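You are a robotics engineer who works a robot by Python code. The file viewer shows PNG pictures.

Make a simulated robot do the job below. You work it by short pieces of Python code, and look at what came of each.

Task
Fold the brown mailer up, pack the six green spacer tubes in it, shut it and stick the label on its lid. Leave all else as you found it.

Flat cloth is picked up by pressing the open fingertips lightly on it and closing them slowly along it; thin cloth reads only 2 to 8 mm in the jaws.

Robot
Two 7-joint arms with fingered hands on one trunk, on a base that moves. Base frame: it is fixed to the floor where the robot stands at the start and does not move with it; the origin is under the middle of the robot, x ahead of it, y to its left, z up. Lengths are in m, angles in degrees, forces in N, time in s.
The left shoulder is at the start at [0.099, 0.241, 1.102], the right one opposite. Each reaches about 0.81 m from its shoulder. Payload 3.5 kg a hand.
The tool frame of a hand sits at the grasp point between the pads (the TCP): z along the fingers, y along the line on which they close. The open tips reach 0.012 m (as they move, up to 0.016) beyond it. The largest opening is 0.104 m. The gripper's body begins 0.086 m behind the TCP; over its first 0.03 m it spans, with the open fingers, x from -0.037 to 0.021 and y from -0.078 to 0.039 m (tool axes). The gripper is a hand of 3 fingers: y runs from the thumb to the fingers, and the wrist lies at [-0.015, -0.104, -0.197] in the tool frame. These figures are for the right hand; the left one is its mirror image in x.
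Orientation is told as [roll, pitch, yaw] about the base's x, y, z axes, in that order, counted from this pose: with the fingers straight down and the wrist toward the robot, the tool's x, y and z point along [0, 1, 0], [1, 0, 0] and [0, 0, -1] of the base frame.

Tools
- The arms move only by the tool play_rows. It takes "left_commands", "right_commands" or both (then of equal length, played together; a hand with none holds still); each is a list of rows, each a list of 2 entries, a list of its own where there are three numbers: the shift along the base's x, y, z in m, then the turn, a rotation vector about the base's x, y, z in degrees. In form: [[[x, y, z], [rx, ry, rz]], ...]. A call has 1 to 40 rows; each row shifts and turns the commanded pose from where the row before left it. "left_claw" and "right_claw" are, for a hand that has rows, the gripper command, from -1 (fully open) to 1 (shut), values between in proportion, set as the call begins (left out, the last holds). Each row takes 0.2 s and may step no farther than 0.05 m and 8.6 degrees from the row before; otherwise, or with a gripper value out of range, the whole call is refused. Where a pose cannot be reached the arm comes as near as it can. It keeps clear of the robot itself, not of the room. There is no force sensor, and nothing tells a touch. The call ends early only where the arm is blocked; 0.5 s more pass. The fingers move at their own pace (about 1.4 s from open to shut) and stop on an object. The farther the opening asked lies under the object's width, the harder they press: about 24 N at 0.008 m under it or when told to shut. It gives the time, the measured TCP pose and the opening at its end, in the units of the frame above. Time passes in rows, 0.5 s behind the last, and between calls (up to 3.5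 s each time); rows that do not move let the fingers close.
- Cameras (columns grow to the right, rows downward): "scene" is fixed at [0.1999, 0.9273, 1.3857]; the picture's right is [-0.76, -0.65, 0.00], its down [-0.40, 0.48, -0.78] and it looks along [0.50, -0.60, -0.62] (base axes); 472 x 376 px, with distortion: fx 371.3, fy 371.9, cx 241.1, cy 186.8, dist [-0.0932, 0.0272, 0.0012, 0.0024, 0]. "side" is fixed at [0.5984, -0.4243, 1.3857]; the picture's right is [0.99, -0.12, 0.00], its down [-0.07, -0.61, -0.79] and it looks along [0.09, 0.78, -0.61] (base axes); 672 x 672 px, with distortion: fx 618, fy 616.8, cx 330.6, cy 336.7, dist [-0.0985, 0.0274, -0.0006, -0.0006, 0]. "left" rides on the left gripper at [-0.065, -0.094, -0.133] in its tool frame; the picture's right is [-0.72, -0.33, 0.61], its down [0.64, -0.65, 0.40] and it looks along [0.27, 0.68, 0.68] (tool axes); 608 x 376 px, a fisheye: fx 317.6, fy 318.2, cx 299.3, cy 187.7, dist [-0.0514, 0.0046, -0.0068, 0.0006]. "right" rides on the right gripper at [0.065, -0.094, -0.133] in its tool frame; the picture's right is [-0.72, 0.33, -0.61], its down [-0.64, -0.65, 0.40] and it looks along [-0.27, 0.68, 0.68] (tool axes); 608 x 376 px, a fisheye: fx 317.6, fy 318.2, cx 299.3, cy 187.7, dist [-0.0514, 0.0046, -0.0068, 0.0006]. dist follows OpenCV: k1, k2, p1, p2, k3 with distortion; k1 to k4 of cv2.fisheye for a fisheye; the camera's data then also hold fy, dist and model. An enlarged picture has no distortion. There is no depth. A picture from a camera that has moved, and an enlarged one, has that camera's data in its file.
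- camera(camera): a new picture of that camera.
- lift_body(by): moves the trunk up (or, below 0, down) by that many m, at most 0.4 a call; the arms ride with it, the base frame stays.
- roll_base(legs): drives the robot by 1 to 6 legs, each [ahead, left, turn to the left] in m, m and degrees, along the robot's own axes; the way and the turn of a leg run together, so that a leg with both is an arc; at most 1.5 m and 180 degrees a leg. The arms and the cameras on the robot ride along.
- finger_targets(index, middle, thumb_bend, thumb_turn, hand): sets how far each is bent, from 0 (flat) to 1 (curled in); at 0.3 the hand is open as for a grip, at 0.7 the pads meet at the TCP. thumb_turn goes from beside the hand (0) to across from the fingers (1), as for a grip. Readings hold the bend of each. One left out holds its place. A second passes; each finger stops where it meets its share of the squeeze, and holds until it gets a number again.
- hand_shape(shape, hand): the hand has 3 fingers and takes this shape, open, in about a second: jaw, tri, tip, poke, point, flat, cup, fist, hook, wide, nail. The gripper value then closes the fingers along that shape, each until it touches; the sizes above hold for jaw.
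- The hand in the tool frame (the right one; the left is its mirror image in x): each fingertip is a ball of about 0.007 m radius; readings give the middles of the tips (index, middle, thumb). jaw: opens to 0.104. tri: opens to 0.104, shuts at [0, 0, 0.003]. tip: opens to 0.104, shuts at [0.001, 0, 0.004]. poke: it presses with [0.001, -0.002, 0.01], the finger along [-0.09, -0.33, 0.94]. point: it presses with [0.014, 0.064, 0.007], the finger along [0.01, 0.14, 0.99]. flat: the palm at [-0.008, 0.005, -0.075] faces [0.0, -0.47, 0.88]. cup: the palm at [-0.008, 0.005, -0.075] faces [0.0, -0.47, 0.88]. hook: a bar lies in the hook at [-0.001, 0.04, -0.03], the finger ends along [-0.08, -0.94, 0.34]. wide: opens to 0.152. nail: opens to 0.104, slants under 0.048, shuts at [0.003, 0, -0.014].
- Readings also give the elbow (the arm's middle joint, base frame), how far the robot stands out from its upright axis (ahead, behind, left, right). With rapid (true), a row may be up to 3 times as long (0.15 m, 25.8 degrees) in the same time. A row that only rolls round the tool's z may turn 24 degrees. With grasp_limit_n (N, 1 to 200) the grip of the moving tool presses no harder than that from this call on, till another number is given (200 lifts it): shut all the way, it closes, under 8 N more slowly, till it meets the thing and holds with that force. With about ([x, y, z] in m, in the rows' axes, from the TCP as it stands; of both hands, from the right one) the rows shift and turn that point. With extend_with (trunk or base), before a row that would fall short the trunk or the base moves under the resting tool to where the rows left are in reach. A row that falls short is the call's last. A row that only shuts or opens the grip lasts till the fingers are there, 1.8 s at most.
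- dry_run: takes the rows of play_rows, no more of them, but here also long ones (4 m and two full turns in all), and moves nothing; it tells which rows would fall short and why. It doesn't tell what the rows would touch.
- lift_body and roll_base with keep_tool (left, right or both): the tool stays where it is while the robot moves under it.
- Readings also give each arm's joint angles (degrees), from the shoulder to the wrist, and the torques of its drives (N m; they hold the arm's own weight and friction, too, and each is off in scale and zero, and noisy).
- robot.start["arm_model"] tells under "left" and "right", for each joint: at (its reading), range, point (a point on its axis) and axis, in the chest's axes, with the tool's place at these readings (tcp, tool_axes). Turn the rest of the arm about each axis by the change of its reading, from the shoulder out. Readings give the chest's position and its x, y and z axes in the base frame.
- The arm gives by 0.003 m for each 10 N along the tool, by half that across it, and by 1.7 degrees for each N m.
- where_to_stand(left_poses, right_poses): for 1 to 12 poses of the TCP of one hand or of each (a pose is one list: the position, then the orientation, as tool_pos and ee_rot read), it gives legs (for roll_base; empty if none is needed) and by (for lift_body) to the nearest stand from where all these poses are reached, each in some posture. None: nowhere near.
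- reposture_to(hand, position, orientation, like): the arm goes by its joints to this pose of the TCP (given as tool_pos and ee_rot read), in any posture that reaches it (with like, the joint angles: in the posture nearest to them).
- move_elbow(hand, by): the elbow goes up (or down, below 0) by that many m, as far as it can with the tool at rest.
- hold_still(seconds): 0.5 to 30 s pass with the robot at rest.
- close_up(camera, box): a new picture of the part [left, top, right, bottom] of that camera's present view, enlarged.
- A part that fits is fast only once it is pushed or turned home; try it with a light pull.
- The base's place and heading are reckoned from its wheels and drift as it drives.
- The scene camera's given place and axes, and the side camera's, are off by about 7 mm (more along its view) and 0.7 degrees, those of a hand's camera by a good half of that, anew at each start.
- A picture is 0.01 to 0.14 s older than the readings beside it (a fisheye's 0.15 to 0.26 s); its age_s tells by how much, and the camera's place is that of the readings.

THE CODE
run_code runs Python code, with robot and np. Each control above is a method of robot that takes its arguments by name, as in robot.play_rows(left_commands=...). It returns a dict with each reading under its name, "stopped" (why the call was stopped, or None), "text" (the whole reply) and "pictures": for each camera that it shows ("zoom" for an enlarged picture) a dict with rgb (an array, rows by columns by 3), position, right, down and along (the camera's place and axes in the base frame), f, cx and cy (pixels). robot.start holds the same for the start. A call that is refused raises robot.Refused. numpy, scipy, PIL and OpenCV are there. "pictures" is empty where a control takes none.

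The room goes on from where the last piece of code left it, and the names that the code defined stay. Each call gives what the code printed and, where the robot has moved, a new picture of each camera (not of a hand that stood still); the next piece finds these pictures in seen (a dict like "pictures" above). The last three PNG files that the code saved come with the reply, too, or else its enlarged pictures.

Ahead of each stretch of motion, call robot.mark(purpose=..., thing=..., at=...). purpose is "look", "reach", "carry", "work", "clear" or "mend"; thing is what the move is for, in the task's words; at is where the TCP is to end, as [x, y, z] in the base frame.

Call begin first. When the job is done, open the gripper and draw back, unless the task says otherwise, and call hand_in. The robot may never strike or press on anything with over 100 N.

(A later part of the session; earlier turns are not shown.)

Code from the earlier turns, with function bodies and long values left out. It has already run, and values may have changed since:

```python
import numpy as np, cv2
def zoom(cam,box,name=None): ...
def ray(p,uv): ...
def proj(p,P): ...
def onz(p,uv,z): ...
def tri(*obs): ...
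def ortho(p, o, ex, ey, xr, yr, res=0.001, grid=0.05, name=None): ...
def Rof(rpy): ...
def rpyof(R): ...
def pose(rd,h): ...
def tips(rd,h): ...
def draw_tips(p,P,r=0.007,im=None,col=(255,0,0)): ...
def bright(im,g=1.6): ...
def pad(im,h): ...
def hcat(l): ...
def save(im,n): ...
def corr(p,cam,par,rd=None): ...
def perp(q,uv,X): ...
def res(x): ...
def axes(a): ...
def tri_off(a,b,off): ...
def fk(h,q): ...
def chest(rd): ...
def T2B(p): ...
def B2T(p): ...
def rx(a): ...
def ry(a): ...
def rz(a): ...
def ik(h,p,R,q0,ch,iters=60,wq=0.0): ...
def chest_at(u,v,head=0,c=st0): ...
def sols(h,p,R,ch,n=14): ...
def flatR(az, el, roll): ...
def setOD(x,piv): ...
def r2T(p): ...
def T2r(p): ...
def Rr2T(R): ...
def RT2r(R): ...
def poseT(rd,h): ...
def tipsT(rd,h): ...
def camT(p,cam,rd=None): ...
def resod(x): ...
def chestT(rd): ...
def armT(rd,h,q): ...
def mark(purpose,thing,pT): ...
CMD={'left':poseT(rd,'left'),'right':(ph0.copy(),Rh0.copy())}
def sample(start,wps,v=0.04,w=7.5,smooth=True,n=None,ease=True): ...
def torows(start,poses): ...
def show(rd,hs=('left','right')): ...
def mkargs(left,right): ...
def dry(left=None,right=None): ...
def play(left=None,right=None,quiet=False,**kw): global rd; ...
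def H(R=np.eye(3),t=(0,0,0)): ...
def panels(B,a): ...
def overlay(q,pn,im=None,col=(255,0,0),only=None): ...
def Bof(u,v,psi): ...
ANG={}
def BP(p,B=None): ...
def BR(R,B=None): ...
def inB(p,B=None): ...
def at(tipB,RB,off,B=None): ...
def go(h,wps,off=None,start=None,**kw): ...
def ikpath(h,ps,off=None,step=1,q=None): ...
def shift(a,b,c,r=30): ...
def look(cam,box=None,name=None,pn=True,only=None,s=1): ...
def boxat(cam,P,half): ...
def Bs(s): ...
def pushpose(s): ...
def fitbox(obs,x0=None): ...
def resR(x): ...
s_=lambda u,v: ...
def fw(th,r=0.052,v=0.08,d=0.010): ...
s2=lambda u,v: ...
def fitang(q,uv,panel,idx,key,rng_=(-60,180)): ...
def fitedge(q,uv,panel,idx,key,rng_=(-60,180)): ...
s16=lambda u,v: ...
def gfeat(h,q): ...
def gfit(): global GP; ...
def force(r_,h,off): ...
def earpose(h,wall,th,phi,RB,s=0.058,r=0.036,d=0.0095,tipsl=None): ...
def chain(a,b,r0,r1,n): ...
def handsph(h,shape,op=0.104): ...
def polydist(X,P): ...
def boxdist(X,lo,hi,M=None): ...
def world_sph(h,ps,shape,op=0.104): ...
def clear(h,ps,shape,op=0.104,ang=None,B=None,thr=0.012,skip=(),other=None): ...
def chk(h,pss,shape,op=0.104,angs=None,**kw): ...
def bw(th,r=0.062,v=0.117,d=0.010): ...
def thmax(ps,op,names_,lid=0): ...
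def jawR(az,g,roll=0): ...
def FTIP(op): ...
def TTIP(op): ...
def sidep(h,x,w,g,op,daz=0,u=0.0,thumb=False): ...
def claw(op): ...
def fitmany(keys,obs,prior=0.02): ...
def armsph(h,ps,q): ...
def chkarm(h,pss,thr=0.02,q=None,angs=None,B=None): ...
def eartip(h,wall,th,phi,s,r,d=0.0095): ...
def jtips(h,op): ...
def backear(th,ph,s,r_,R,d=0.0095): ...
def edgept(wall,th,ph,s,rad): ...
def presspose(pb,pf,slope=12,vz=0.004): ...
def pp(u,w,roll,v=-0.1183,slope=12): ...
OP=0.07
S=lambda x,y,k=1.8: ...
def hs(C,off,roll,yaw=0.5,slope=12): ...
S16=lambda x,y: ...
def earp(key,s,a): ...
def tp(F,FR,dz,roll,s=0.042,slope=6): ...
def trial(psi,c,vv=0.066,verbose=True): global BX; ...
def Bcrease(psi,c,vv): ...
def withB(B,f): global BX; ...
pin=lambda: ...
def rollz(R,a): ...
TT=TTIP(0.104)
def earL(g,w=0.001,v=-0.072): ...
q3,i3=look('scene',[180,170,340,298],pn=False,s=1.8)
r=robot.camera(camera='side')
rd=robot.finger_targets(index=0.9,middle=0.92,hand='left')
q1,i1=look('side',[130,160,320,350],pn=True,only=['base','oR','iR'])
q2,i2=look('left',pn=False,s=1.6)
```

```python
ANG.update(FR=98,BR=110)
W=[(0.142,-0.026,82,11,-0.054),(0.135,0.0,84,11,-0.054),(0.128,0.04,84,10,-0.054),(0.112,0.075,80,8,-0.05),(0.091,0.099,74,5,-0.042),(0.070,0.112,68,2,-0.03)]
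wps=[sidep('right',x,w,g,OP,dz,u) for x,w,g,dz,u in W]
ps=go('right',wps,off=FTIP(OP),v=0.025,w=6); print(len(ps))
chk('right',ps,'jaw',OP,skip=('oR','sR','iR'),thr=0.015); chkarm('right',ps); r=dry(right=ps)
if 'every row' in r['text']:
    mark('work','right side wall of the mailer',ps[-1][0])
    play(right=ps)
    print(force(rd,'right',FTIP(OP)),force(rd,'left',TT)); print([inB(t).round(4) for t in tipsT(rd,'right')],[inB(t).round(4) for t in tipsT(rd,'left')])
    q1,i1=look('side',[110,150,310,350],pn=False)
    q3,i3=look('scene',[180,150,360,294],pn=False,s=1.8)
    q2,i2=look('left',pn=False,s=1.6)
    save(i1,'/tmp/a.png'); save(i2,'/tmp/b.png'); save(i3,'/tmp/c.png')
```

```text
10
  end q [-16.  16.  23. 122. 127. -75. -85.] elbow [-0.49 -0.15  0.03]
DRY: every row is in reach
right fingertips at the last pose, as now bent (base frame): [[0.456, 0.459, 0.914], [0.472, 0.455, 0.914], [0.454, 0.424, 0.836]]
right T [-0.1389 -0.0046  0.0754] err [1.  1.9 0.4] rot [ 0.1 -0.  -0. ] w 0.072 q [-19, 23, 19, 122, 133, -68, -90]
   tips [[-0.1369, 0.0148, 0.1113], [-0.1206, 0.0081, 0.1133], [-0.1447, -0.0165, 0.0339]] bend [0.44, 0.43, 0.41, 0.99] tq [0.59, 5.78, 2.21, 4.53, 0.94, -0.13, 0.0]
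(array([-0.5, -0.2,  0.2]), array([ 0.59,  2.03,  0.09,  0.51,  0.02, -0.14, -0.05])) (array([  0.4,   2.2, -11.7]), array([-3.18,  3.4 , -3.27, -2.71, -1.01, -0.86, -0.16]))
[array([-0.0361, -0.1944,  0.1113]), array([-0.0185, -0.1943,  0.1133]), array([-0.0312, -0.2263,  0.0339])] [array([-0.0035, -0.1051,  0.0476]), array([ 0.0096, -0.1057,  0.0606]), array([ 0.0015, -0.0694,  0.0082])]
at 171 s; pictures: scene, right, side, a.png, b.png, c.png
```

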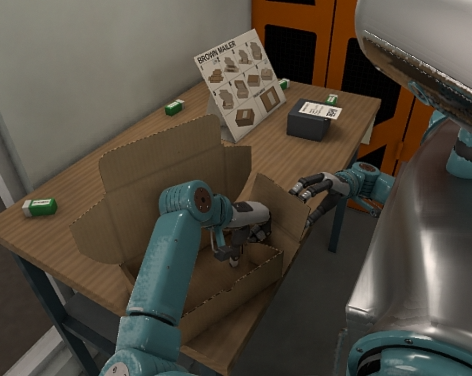

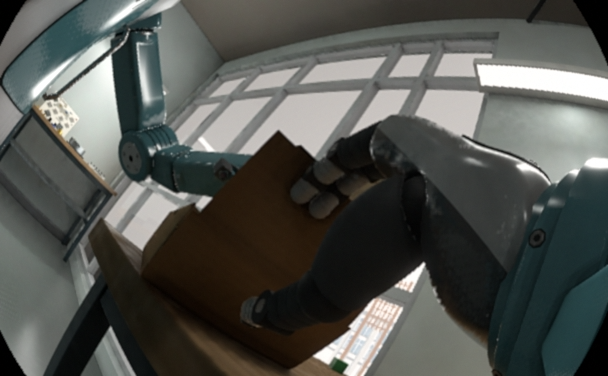

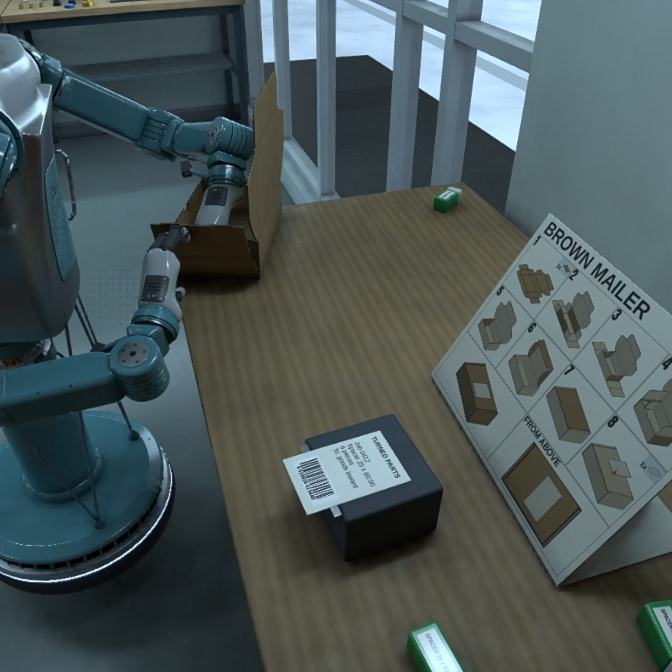

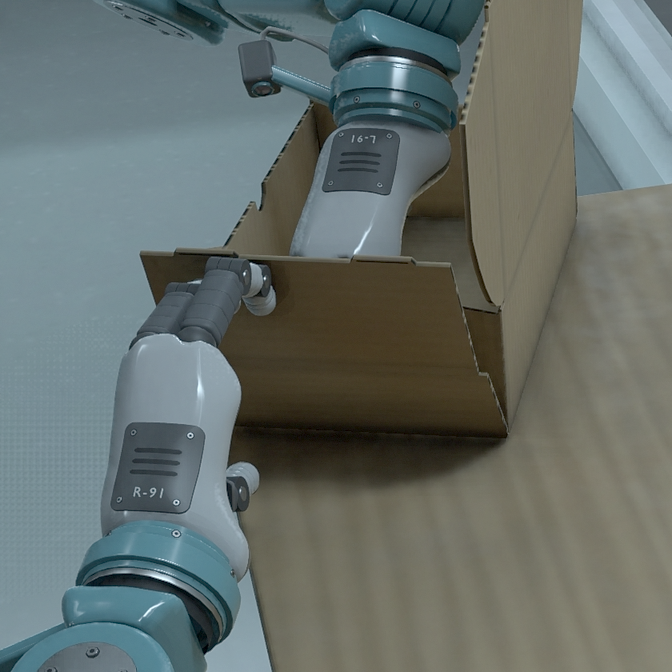

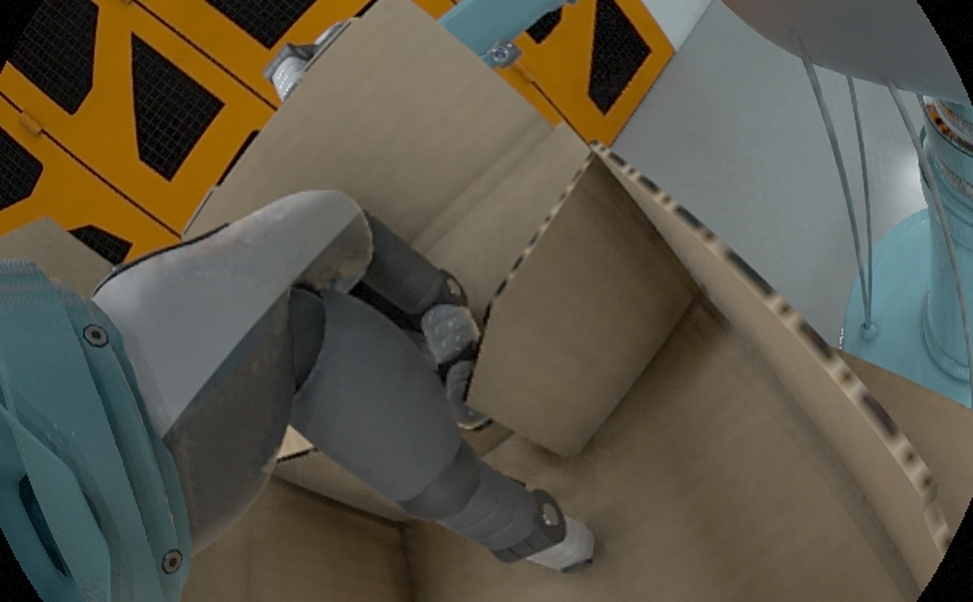

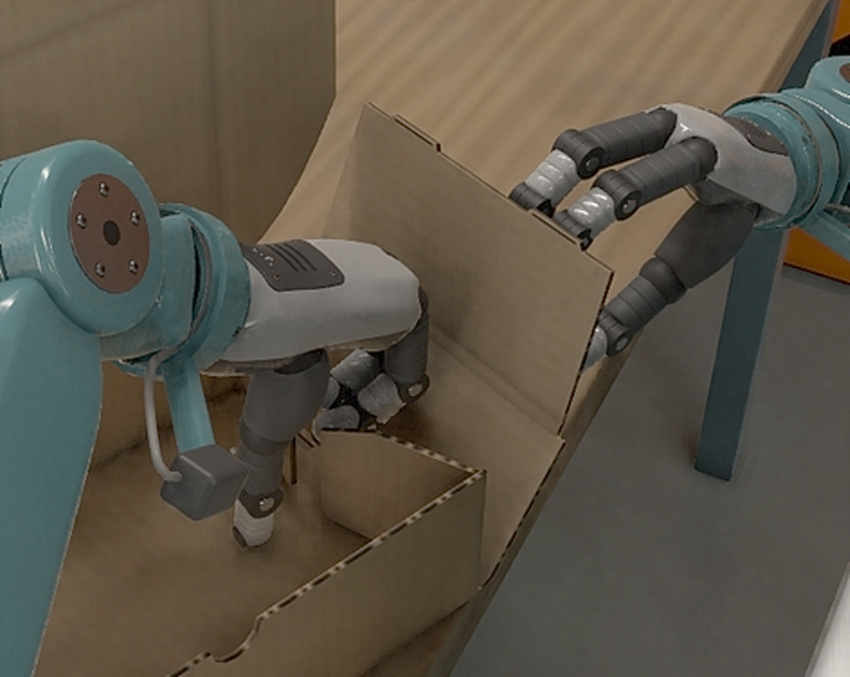

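```python
def holdL(g,w,v,az=-90,u=0.0005): return at([u,v,w],jawR(az,g),TT)
psL=go('left',[holdL(29,0.002,-0.071)],off=TT,n=3)
psL+=go('left',[holdL(29,0.032,-0.06,-88),holdL(24,0.036,0.02,-80),holdL(19,0.014,0.06,-75)],start=psL[-1],off=TT,v=0.04)+[holdL(18,0.004,0.062,-75),holdL(18,-0.002,0.062,-75)]
rr=sidep('right',0.086,0.104,66,OP,0,-0.004)
psR=go('right',[rr],n=3); psR+=[rr]*(len(psL)-3)
print(len(psL)); chk('left',psL,'jaw',0.104,skip=('FR','BR','oR','sR','iR','base','table'),thr=0.012); chkarm('left',psL); chk('right',psR[:3],'jaw',OP,skip=('oR','sR','iR'))
r=dry(left=psL,right=psR)
if 'every row' in r['text']:
    mark('reach','base of the mailer (to hold it)',psL[-1][0])
    play(left=psL,right=psR)
    print(force(rd,'right',FTIP(OP)),force(rd,'left',TT)); print([inB(t).round(4) for t in tipsT(rd,'right')],[inB(t).round(4) for t in tipsT(rd,'left')])
    ANG.update(FR=89,BR=89,oR=45,sR=8,iR=8)
    q1,i1=look('side',[110,150,310,350],pn=True,only=['base','F','B','oR','iR'])
    q3,i3=look('scene',[100,150,360,358],pn=True,only=['base','F','B','oR','iR'],s=1.8)
    q2,i2=look('left',pn=False,s=1.6)
    save(i1,'/tmp/a.png'); save(i2,'/tmp/b.png'); save(i3,'/tmp/c.png')
```

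```text
10
  arm 2 [('F', 13), ('FL', 15), ('oL', 13), ('sL', 13), ('iL', 14)] 0.0 [ 58.  12. -57.  90.  98. -66. -58.]
  end q [ 59.  28. -53.  98.  92. -65. -49.] elbow [-0.16  0.54  0.12]
DRY: every row is in reach
left fingertips at the last pose, as now bent (base frame): [[0.539, 0.675, 0.845], [0.552, 0.677, 0.856], [0.541, 0.706, 0.8]]
right fingertips at the last pose, as now bent (base frame): [[0.478, 0.437, 0.905], [0.495, 0.434, 0.906], [0.477, 0.402, 0.829]]
left T [-0.0104  0.1839  0.0279] err [0.8 1.5 9.2] rot [ 1.2 -0.4  0.2] w 0.0432 q [60, 28, -53, 99, 92, -66, -46]
   tips [[-0.0108, 0.2104, 0.06], [0.0018, 0.2092, 0.0657], [-0.0038, 0.2387, 0.0089]] bend [0.9, 0.92, 0.34, 1.0] tq [5.1, 3.3, -0.86, -0.72, -1.48, -0.81, -0.3]
right T [-0.1209 -0.0315  0.0684] err [1.1 1.2 0.7] rot [ 0.1 -0.  -0.1] w 0.0726 q [-14, 27, 20, 116, 135, -72, -89]
   tips [[-0.1185, -0.0099, 0.1045], [-0.1025, -0.017, 0.1057], [-0.1269, -0.0449, 0.0274]] bend [0.43, 0.43, 0.41, 0.99] tq [1.15, 6.01, 2.76, 4.31, 0.91, -0.04, -0.02]
(array([-0.3, -0.2, -0. ]), array([ 0.19,  1.24,  0.19,  0.49, -0.03, -0.07, -0.07])) (array([  1. ,   1.9, -19.2]), array([-5.87,  2.68, -5.51, -3.44, -2.01, -1.31, -0.34]))
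[array([-0.0096, -0.2101,  0.1045]), array([ 0.0079, -0.2104,  0.1057]), array([-0.0038, -0.2456,  0.0274])] [array([0.0043, 0.0347, 0.06  ]), array([0.0163, 0.0386, 0.0657]), array([-0.0003,  0.0635,  0.0089])]
at 173 s; pictures: scene, right, left, side, a.png, b.png, c.png
```

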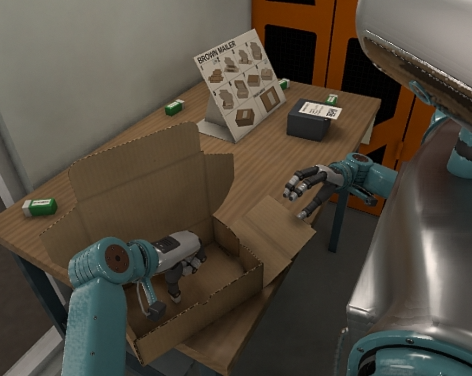

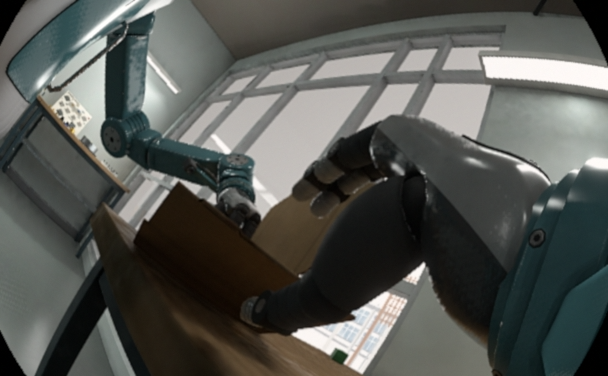

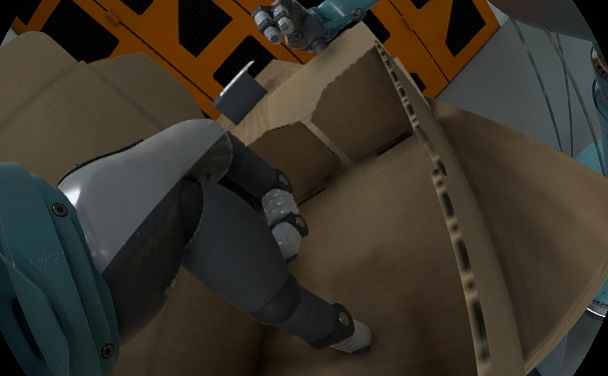

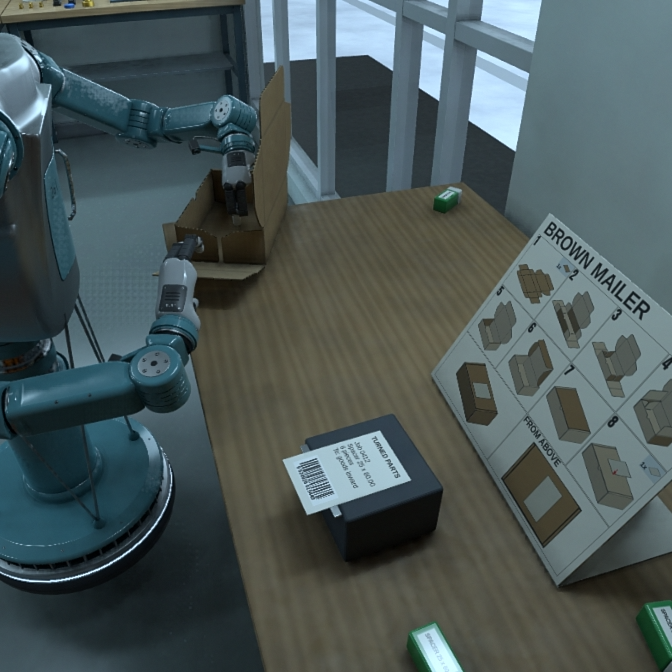

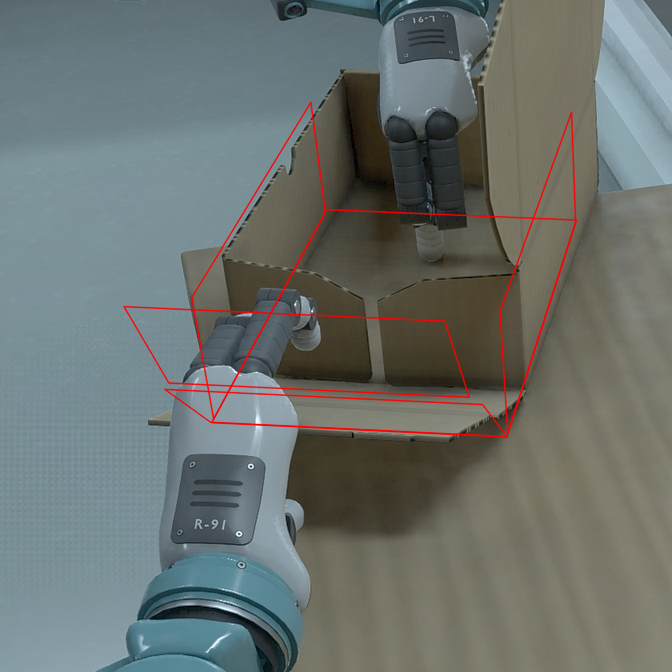

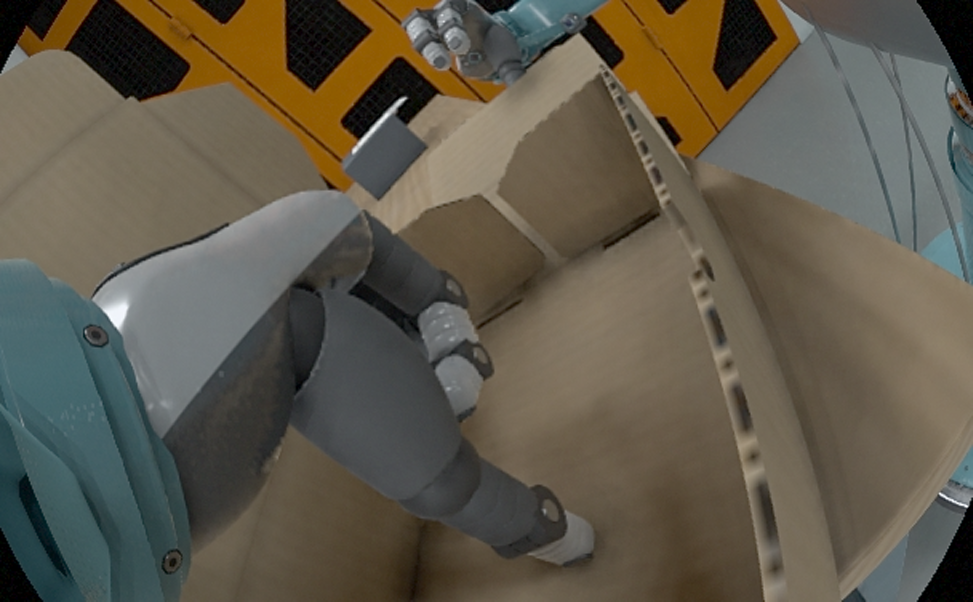

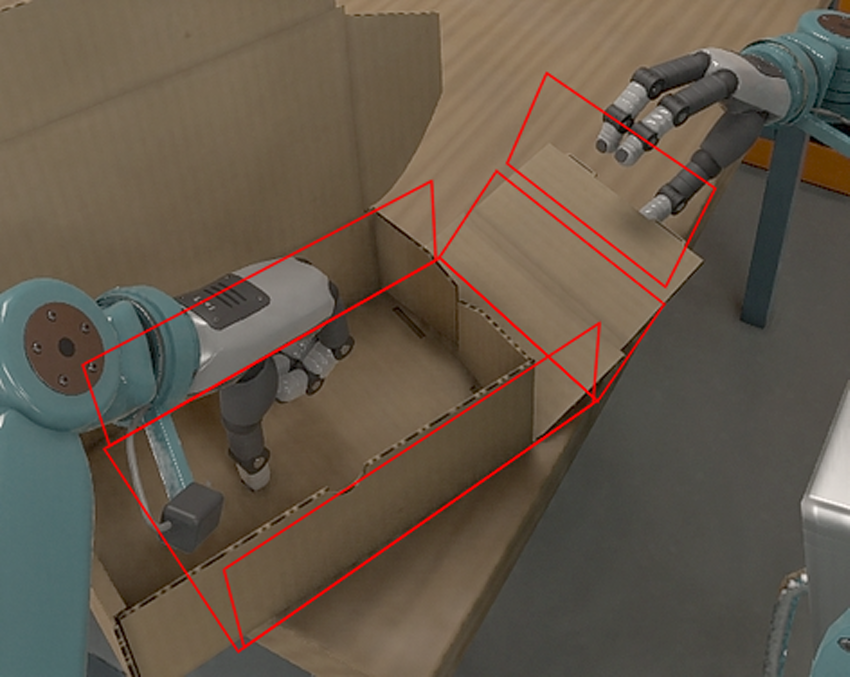

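```python
BX=fitbox([(q1,[224,260],[-0.0795,-0.1225,0.073]),(q1,[342,70],[-0.0795,0.1225,0.073]),(q1,[524,391],[0.08,-0.126,0]),(q1,[516,272],[0.0795,-0.1225,0.071]),(q3,S(534,362),[-0.0795,-0.1225,0.073]),(q3,S(534,441),[-0.08,-0.126,0]),(q3,S(117,619),[-0.08,0.126,0.073]),(q3,S(374,209),[0.0795,-0.1225,0.071])],x0=[0,0.235,-23])
ANG.update(oR=28,sR=2,iR=2)
fitmany(['oR','sR','iR'],[(q1,[148,422],'iR',1),(q1,[450,439],'iR',2),(q3,S(703,262),'iR',1),(q3,S(551,144),'iR',2),(q3,S(626,355),'oR',1)])
pn=panels(BX,ANG); print(inB(pn['iR']).round(3).tolist(),pn['iR'].round(3).tolist(),pn['base'].round(3).tolist())
fitmany(['FR'],[(q1,[363,299],'FR',3),(q1,[371,374],'FR',2)]);fitmany(['BR'],[(q1,[379,300],'BR',3),(q1,[384,375],'BR',2)])
q1,i1=look('side',[110,150,310,350],pn=True,only=['base','F','B','oR','iR','FR','BR'])
q3,i3=look('scene',[100,150,360,358],pn=True,only=['base','F','B','oR','iR','FR','BR'],s=1.8)
save(i1,'/tmp/a.png'); save(i3,'/tmp/c.png')
print([(inB(t)+[0,0.126,0]).round(4) for t in tipsT(rd,'right')],[inB(t).round(4) for t in tipsT(rd,'left')])
```

```text
box [ -0.0055   0.2205 -24.178 ] rms mm 1.56
{'oR': 20.2, 'sR': -21.7, 'iR': 29.4} rms 1.6
[[-0.075, -0.204, 0.025], [-0.075, -0.265, 0.058], [0.075, -0.265, 0.058], [0.075, -0.204, 0.025]] [[-0.157, 0.066, 0.025], [-0.183, 0.009, 0.058], [-0.046, -0.052, 0.058], [-0.02, 0.004, 0.025]] [[-0.13, 0.138, 0.0], [0.015, 0.073, 0.0], [0.119, 0.303, 0.0], [-0.026, 0.368, 0.0]]
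{'FR': 85.3} rms 1.0
{'BR': 84.1} rms 1.2
[array([-0.0087, -0.1305,  0.1045]), array([ 0.0088, -0.1304,  0.1057]), array([-0.002 , -0.1658,  0.0274])] [array([-0.0007, -0.0114,  0.06  ]), array([ 0.0113, -0.0072,  0.0657]), array([-0.0059,  0.0173,  0.0089])]
at 173 s; pictures: a.png, c.png
```

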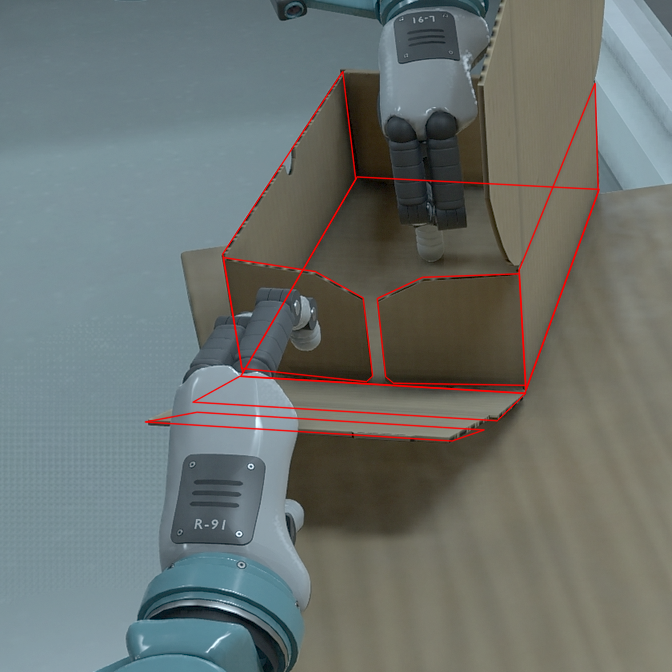

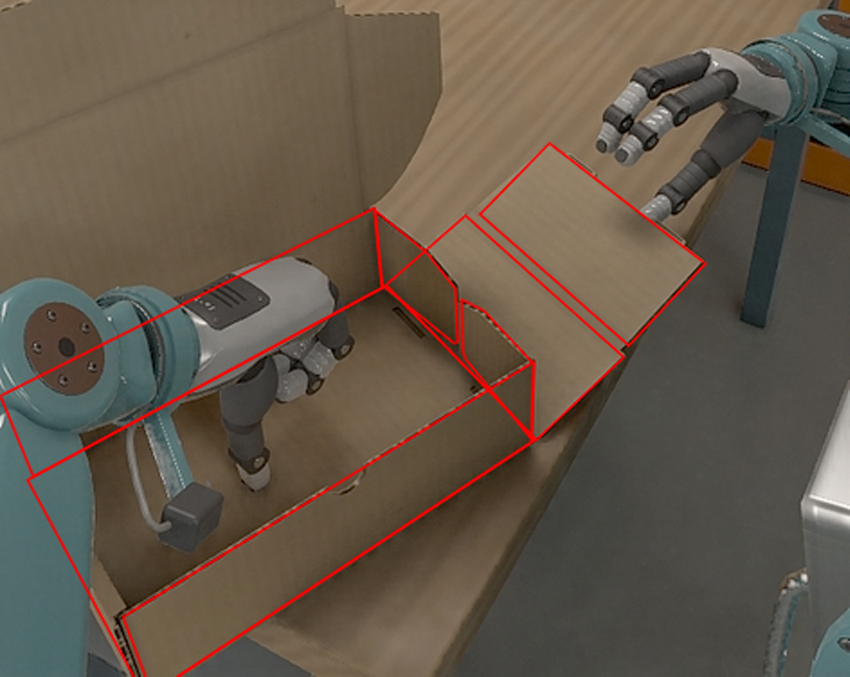

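```python
ANG.update(oR=19,sR=4,iR=4)
th=inB(CMD['left'][0]+CMD['left'][1]@TT); print(th)
psL=[holdL(18,0.018,0.02,-75,-0.005),holdL(18,0.022,0.04,-75,-0.004),holdL(18,0.014,0.056,-75,-0.003),holdL(18,0.004,0.058,-75,-0.003),holdL(18,-0.003,0.058,-75,-0.003)]
W=[(0.160,0.097,70,4,-0.035),(0.170,0.058,78,8,-0.056),(0.150,0.028,82,8,-0.061)]
psA=go('right',[sidep('right',x,w,g,OP,dz,u) for x,w,g,dz,u in W],off=FTIP(OP),n=5)
W=[(0.126,0.042,84,8,-0.061),(0.112,0.075,80,8,-0.06),(0.091,0.099,74,5,-0.053),(0.07,0.112,68,2,-0.032),(0.035,0.118,63,0,-0.008),(-0.005,0.118,62,0,0.0)]
psB=go('right',[sidep('right',x,w,g,OP,dz,u) for x,w,g,dz,u in W]+[sidep('right',0.0115,0.040,60,OP,0,0.002,thumb=True)],start=psA[-1],off=FTIP(OP),v=0.026,w=6)
print(len(psB)); chk('right',psA,'jaw',OP,thr=0.012); print('B'); chk('right',psB,'jaw',OP,skip=('oR','sR','iR'),thr=0.012); chkarm('right',psA+psB); chkarm('left',psL)
r=dry(left=psL+[psL[-1]]*len(psB),right=psA+psB)
```

```text
[-0.0051  0.0158 -0.002 ]
11
B
  3 [('table', 'thumb', 12)]
  9 [('BR', 'thumb', 10)]
  10 [('BR', 'thumb', -1), ('FR', 'thumb', 2)]
  end q [  4.  19.  -4. 123. 102. -52. -69.] elbow [-0.39 -0.15  0.01]
  end q [ 59.  31. -50.  94.  98. -70. -56.] elbow [-0.16  0.56  0.13]
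DRY: every row is in reach
left fingertips at the last pose, as now bent (base frame): [[0.549, 0.717, 0.85], [0.562, 0.717, 0.855], [0.551, 0.745, 0.799]]
right fingertips at the last pose, as now bent (base frame): [[0.518, 0.596, 0.913], [0.535, 0.593, 0.913], [0.515, 0.553, 0.84]]
at 173 s; pictures: scene, side
```

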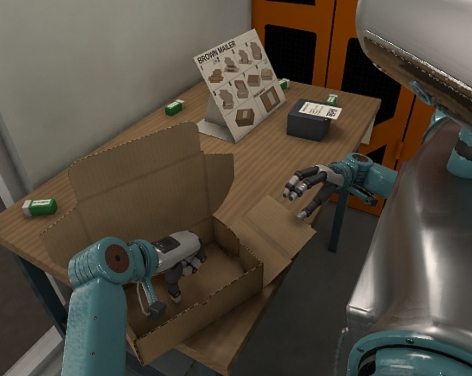

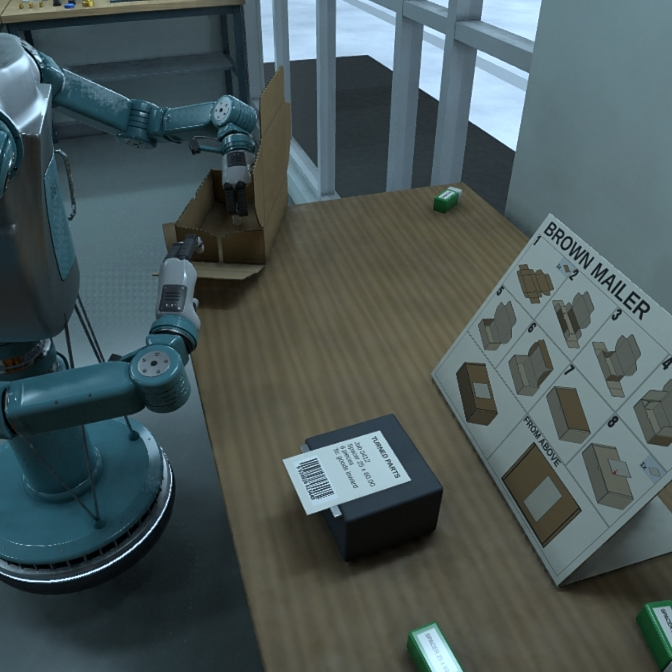

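```python
psL[0]=holdL(18,0.018,0.017,-75,-0.005); psL[1]=holdL(18,0.024,0.035,-75,-0.004)
mark('mend','right side wall of the mailer (it slid off the fingers)',psA[-1][0])
play(left=psL,right=psA,quiet=True)
print(force(rd,'left',TT))
mark('work','right side wall of the mailer',psB[-1][0])
play(right=psB)
print(force(rd,'right',FTIP(OP)),force(rd,'left',TT)); print([(inB(t)+[0,0.126,0]).round(4) for t in tipsT(rd,'right')],[inB(t).round(4) for t in tipsT(rd,'left')])
ANG.update(FR=90,BR=90,oR=90,sR=22,iR=22)
q1,i1=look('side',[130,140,310,320],pn=True,only=['base','F','B','oR','iR'])
q3,i3=look('scene',[120,170,320,330],pn=False,s=1.8)
q2,i2=look('left',pn=False,s=1.6)
save(i1,'/tmp/a.png'); save(i2,'/tmp/b.png'); save(i3,'/tmp/c.png')
```

```text
(array([  0.5,   2.5, -20.7]), array([-6.82,  3.43, -6.11, -3.48, -2.3 , -1.15, -0.31]))
right T [-0.0521  0.1124  0.0786] err [0.3 1.1 1.1] rot [ 0.4 -0.2 -0.2] w 0.0726 q [4, 24, -8, 123, 106, -46, -72]
   tips [[-0.0477, 0.1371, 0.1125], [-0.0318, 0.1297, 0.1136], [-0.0601, 0.0955, 0.0393]] bend [0.43, 0.43, 0.41, 0.99] tq [3.12, 2.76, 1.78, 4.41, 0.4, 0.1, -0.06]
(array([-0.4, -0.3, -1.5]), array([-0.7 ,  0.34, -0.13,  0.02, -0.31, -0.21, -0.11])) (array([  0.2,   2.1, -20.1]), array([-7.32,  3.09, -5.67, -3.85, -2.03, -1.19, -0.35]))
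[array([-0.0043,  0.0326,  0.1125]), array([0.0132, 0.0324, 0.1136]), array([ 0.0014, -0.0103,  0.0393])] [array([0.0006, 0.0298, 0.0597]), array([0.0127, 0.0337, 0.0654]), array([-0.004 ,  0.0581,  0.0089])]
at 178 s; pictures: scene, right, left, side, a.png, b.png, c.png
```

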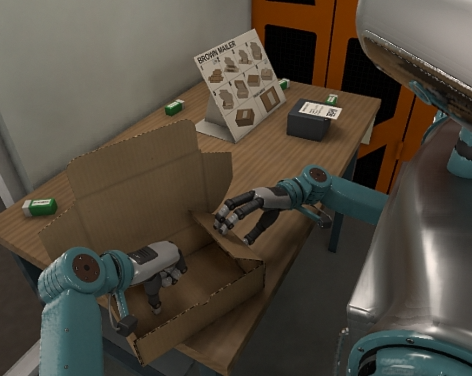

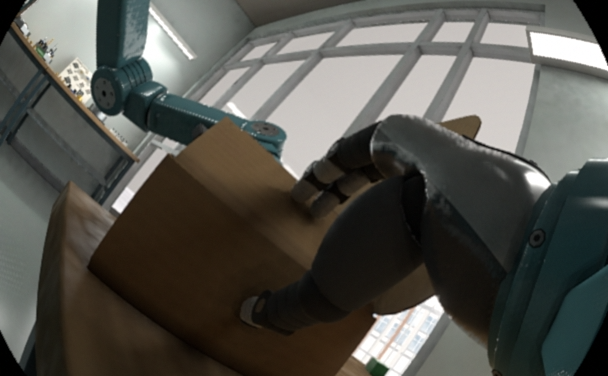

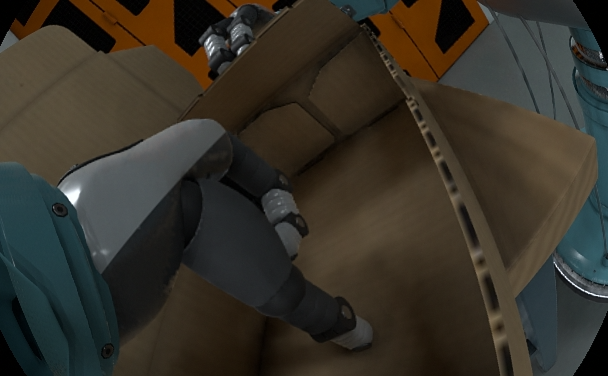

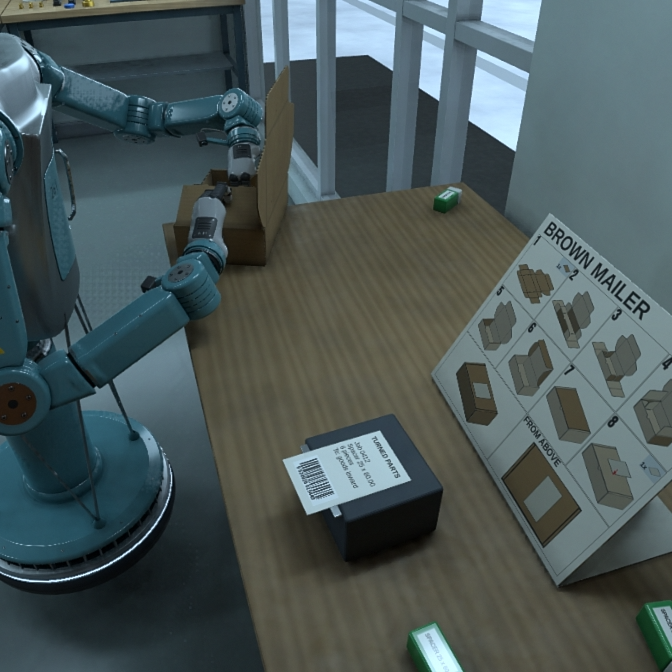

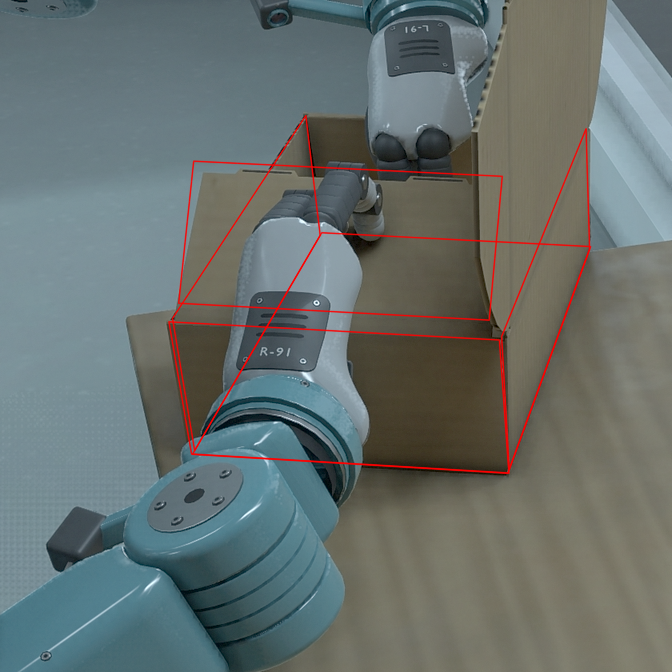

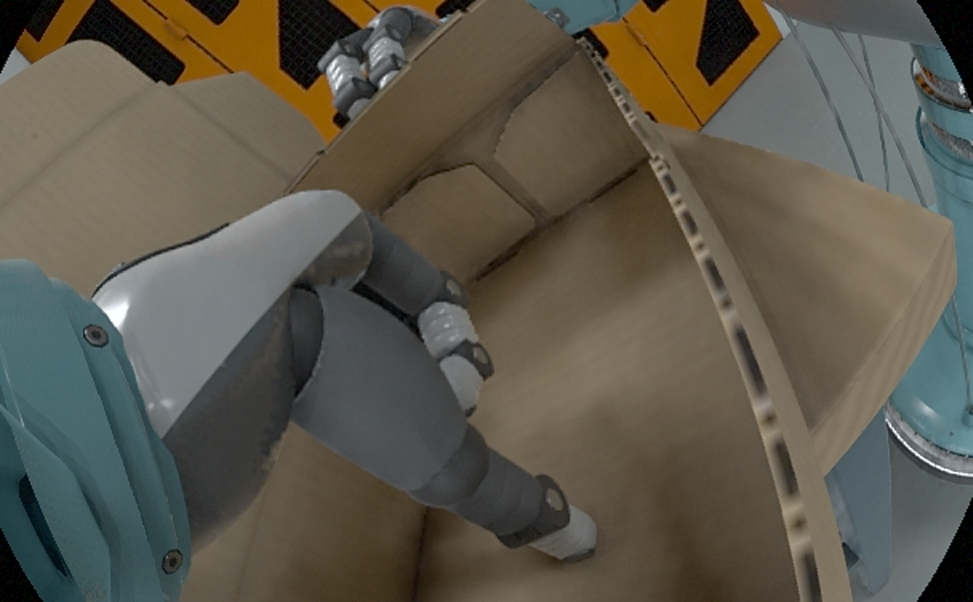

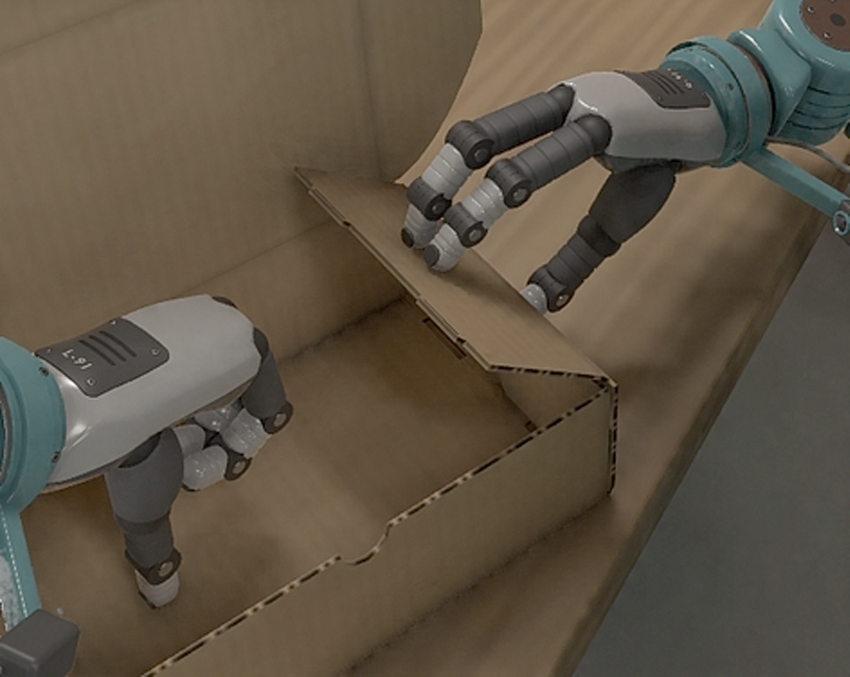

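```python
def rep(h='right'):
    sv=1 if h=='left' else -1
    F=force(rd,h,np.zeros(3))[0]; print(h,'F',F,'w',rd[h+'_gripper_width'],[(inB(t)-[0,sv*0.126,0]).round(4).tolist() for t in tipsT(rd,h)]); return np.linalg.norm(F)
ps=go('right',[sidep('right',0.0115,0.040,33,OP,0,0.002,thumb=True)],off=TTIP(OP),v=0.02,w=6.5)
t3=(BP([0.002,-0.126+0.005,0.042]),BR(jawR(90,4)))
mark('work','right inner wall of the mailer',t3[0])
play(right=ps,quiet=True)
if rep()<12:
    play(right=go('right',[sidep('right',0.0115,0.040,19,0.05,0,0.002,thumb=True)],n=2),right_claw=claw(0.05),quiet=True)
    if rep()<12:
        play(right=go('right',[sidep('right',0.0115,0.040,10,0.03,0,0.002,thumb=True)],n=2),right_claw=claw(0.03),quiet=True)
        if rep()<12:
            play(right=go('right',[t3],n=2)+[t3,t3],right_claw=1,grasp_limit_n=16); rep()
q1,i1=look('side',[130,140,310,320],pn=False)
q3,i3=look('scene',[160,190,300,302],pn=False,s=1.8)
q2,i2=look('left',[180,0,440,200],pn=False,s=1.5)
save(i1,'/tmp/a.png'); save(i2,'/tmp/b.png'); save(i3,'/tmp/c.png')
```

```text
right F [-0.1 -3.8 -1.1] w 0.0725 [[-0.0046, 0.0579, 0.0833], [0.0129, 0.0582, 0.0844], [0.0012, -0.0138, 0.0378]]
right F [ 0.  -3.1 -1.8] w 0.0626 [[-0.0048, 0.0548, 0.0614], [0.0117, 0.056, 0.0633], [0.0012, -0.0156, 0.0383]]
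right F [ 0.2 -4.1 -1.9] w 0.0443 [[-0.0043, 0.0399, 0.0479], [0.0139, 0.0413, 0.0489], [0.0014, -0.0145, 0.0398]]
right T [-0.0531  0.1103  0.0419] err [ 0.1  1.1 -0.1] rot [-0.2 -0.  -0.2] w 0.0335 q [44, 31, -36, 130, 57, -85, -3]
   tips [[-0.0489, 0.1343, 0.0399], [-0.0339, 0.1277, 0.04], [-0.0623, 0.0926, 0.0386]] bend [0.57, 0.57, 0.58, 1.0] tq [6.64, 2.85, 3.2, 2.43, 0.07, -0.21, -0.09]
right F [-0.2 -3.3 -1.7] w 0.0335 [[-0.0043, 0.0296, 0.0399], [0.012, 0.0298, 0.04], [0.0005, -0.0139, 0.0386]]
at 183 s; pictures: scene, right, side, a.png, b.png, c.png
```

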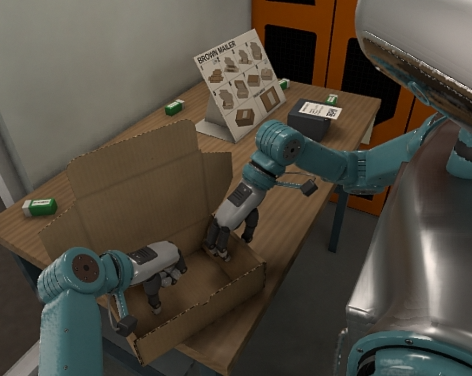

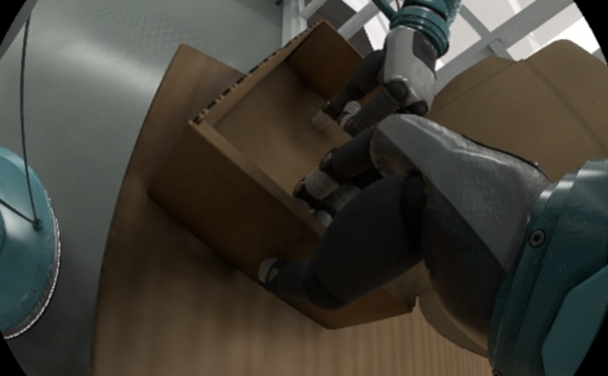

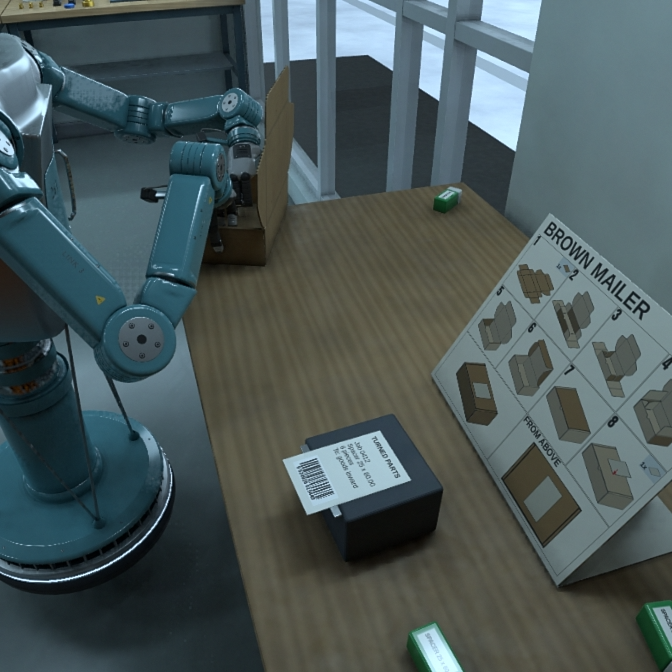

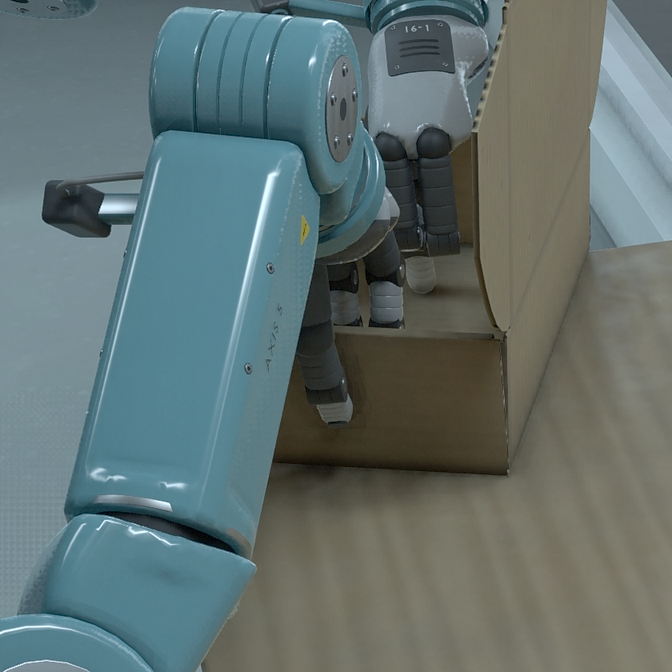

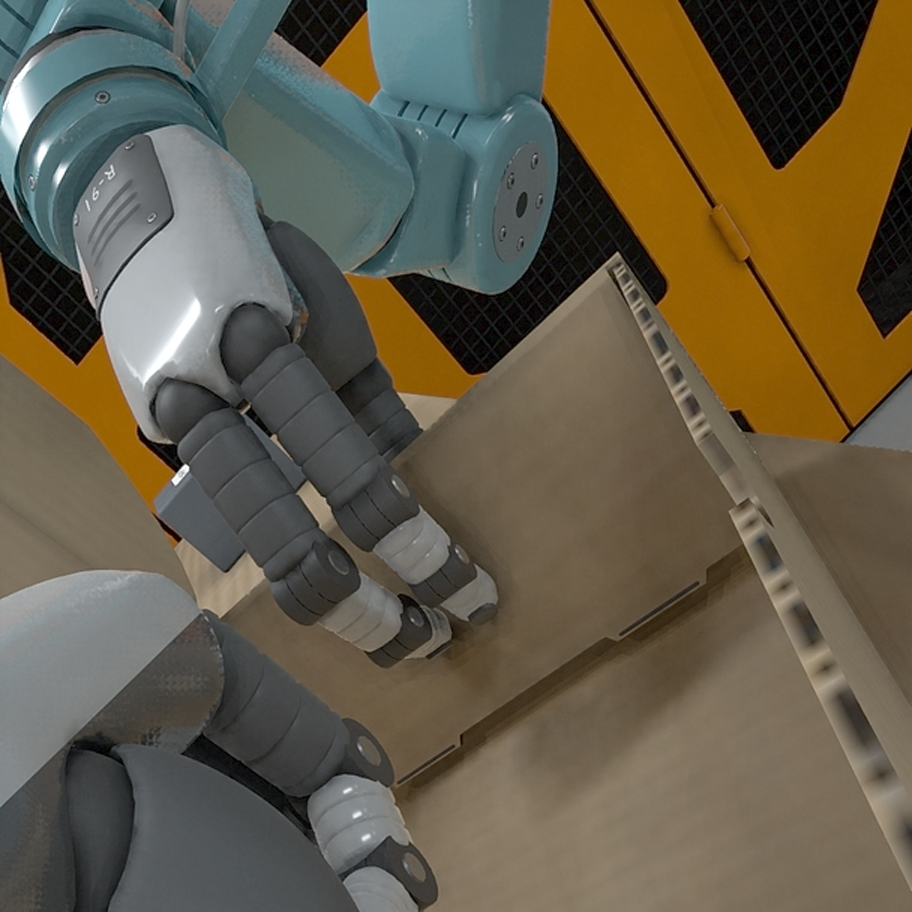

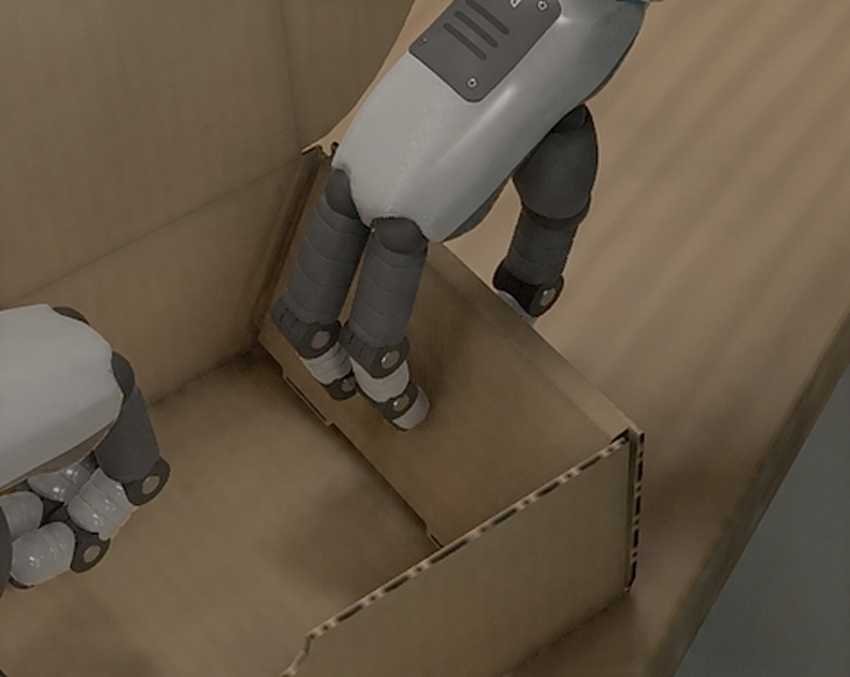

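```python
t4=(BP([0.002,-0.126+0.0035,0.039]),BR(jawR(90,2)))
mark('work','right inner wall of the mailer (tabs into their slots)',t4[0])
play(right=go('right',[t4],n=2)+[t4,t4],right_claw=1,grasp_limit_n=200); rep()
q3,i3=look('scene',[190,210,280,282],pn=False,s=1.8)
q2,i2=look('left',[240,50,420,190],pn=False,s=1.5)
q1,i1=look('right',[200,10,420,180],pn=False,s=1.3)
save(i1,'/tmp/a.png'); save(i2,'/tmp/b.png'); save(i3,'/tmp/c.png')
```

```text
right T [-0.0541  0.1101  0.0409] err [-0.2  2.2  1.9] rot [ 0.4 -0.3 -0.2] w 0.0224 q [44, 30, -37, 129, 56, -87, -2]
   tips [[-0.0522, 0.128, 0.0373], [-0.0369, 0.1217, 0.0385], [-0.0602, 0.0977, 0.0389]] bend [0.63, 0.62, 0.62, 1.0] tq [6.14, 3.55, 2.65, 2.18, 0.2, -0.35, -0.09]
right F [-0.7 -3.2 -3.2] w 0.0224 [[-0.0048, 0.0225, 0.0373], [0.0118, 0.023, 0.0385], [0.0003, -0.0084, 0.0389]]
at 185 s; pictures: scene, right, side, a.png, b.png, c.png
```

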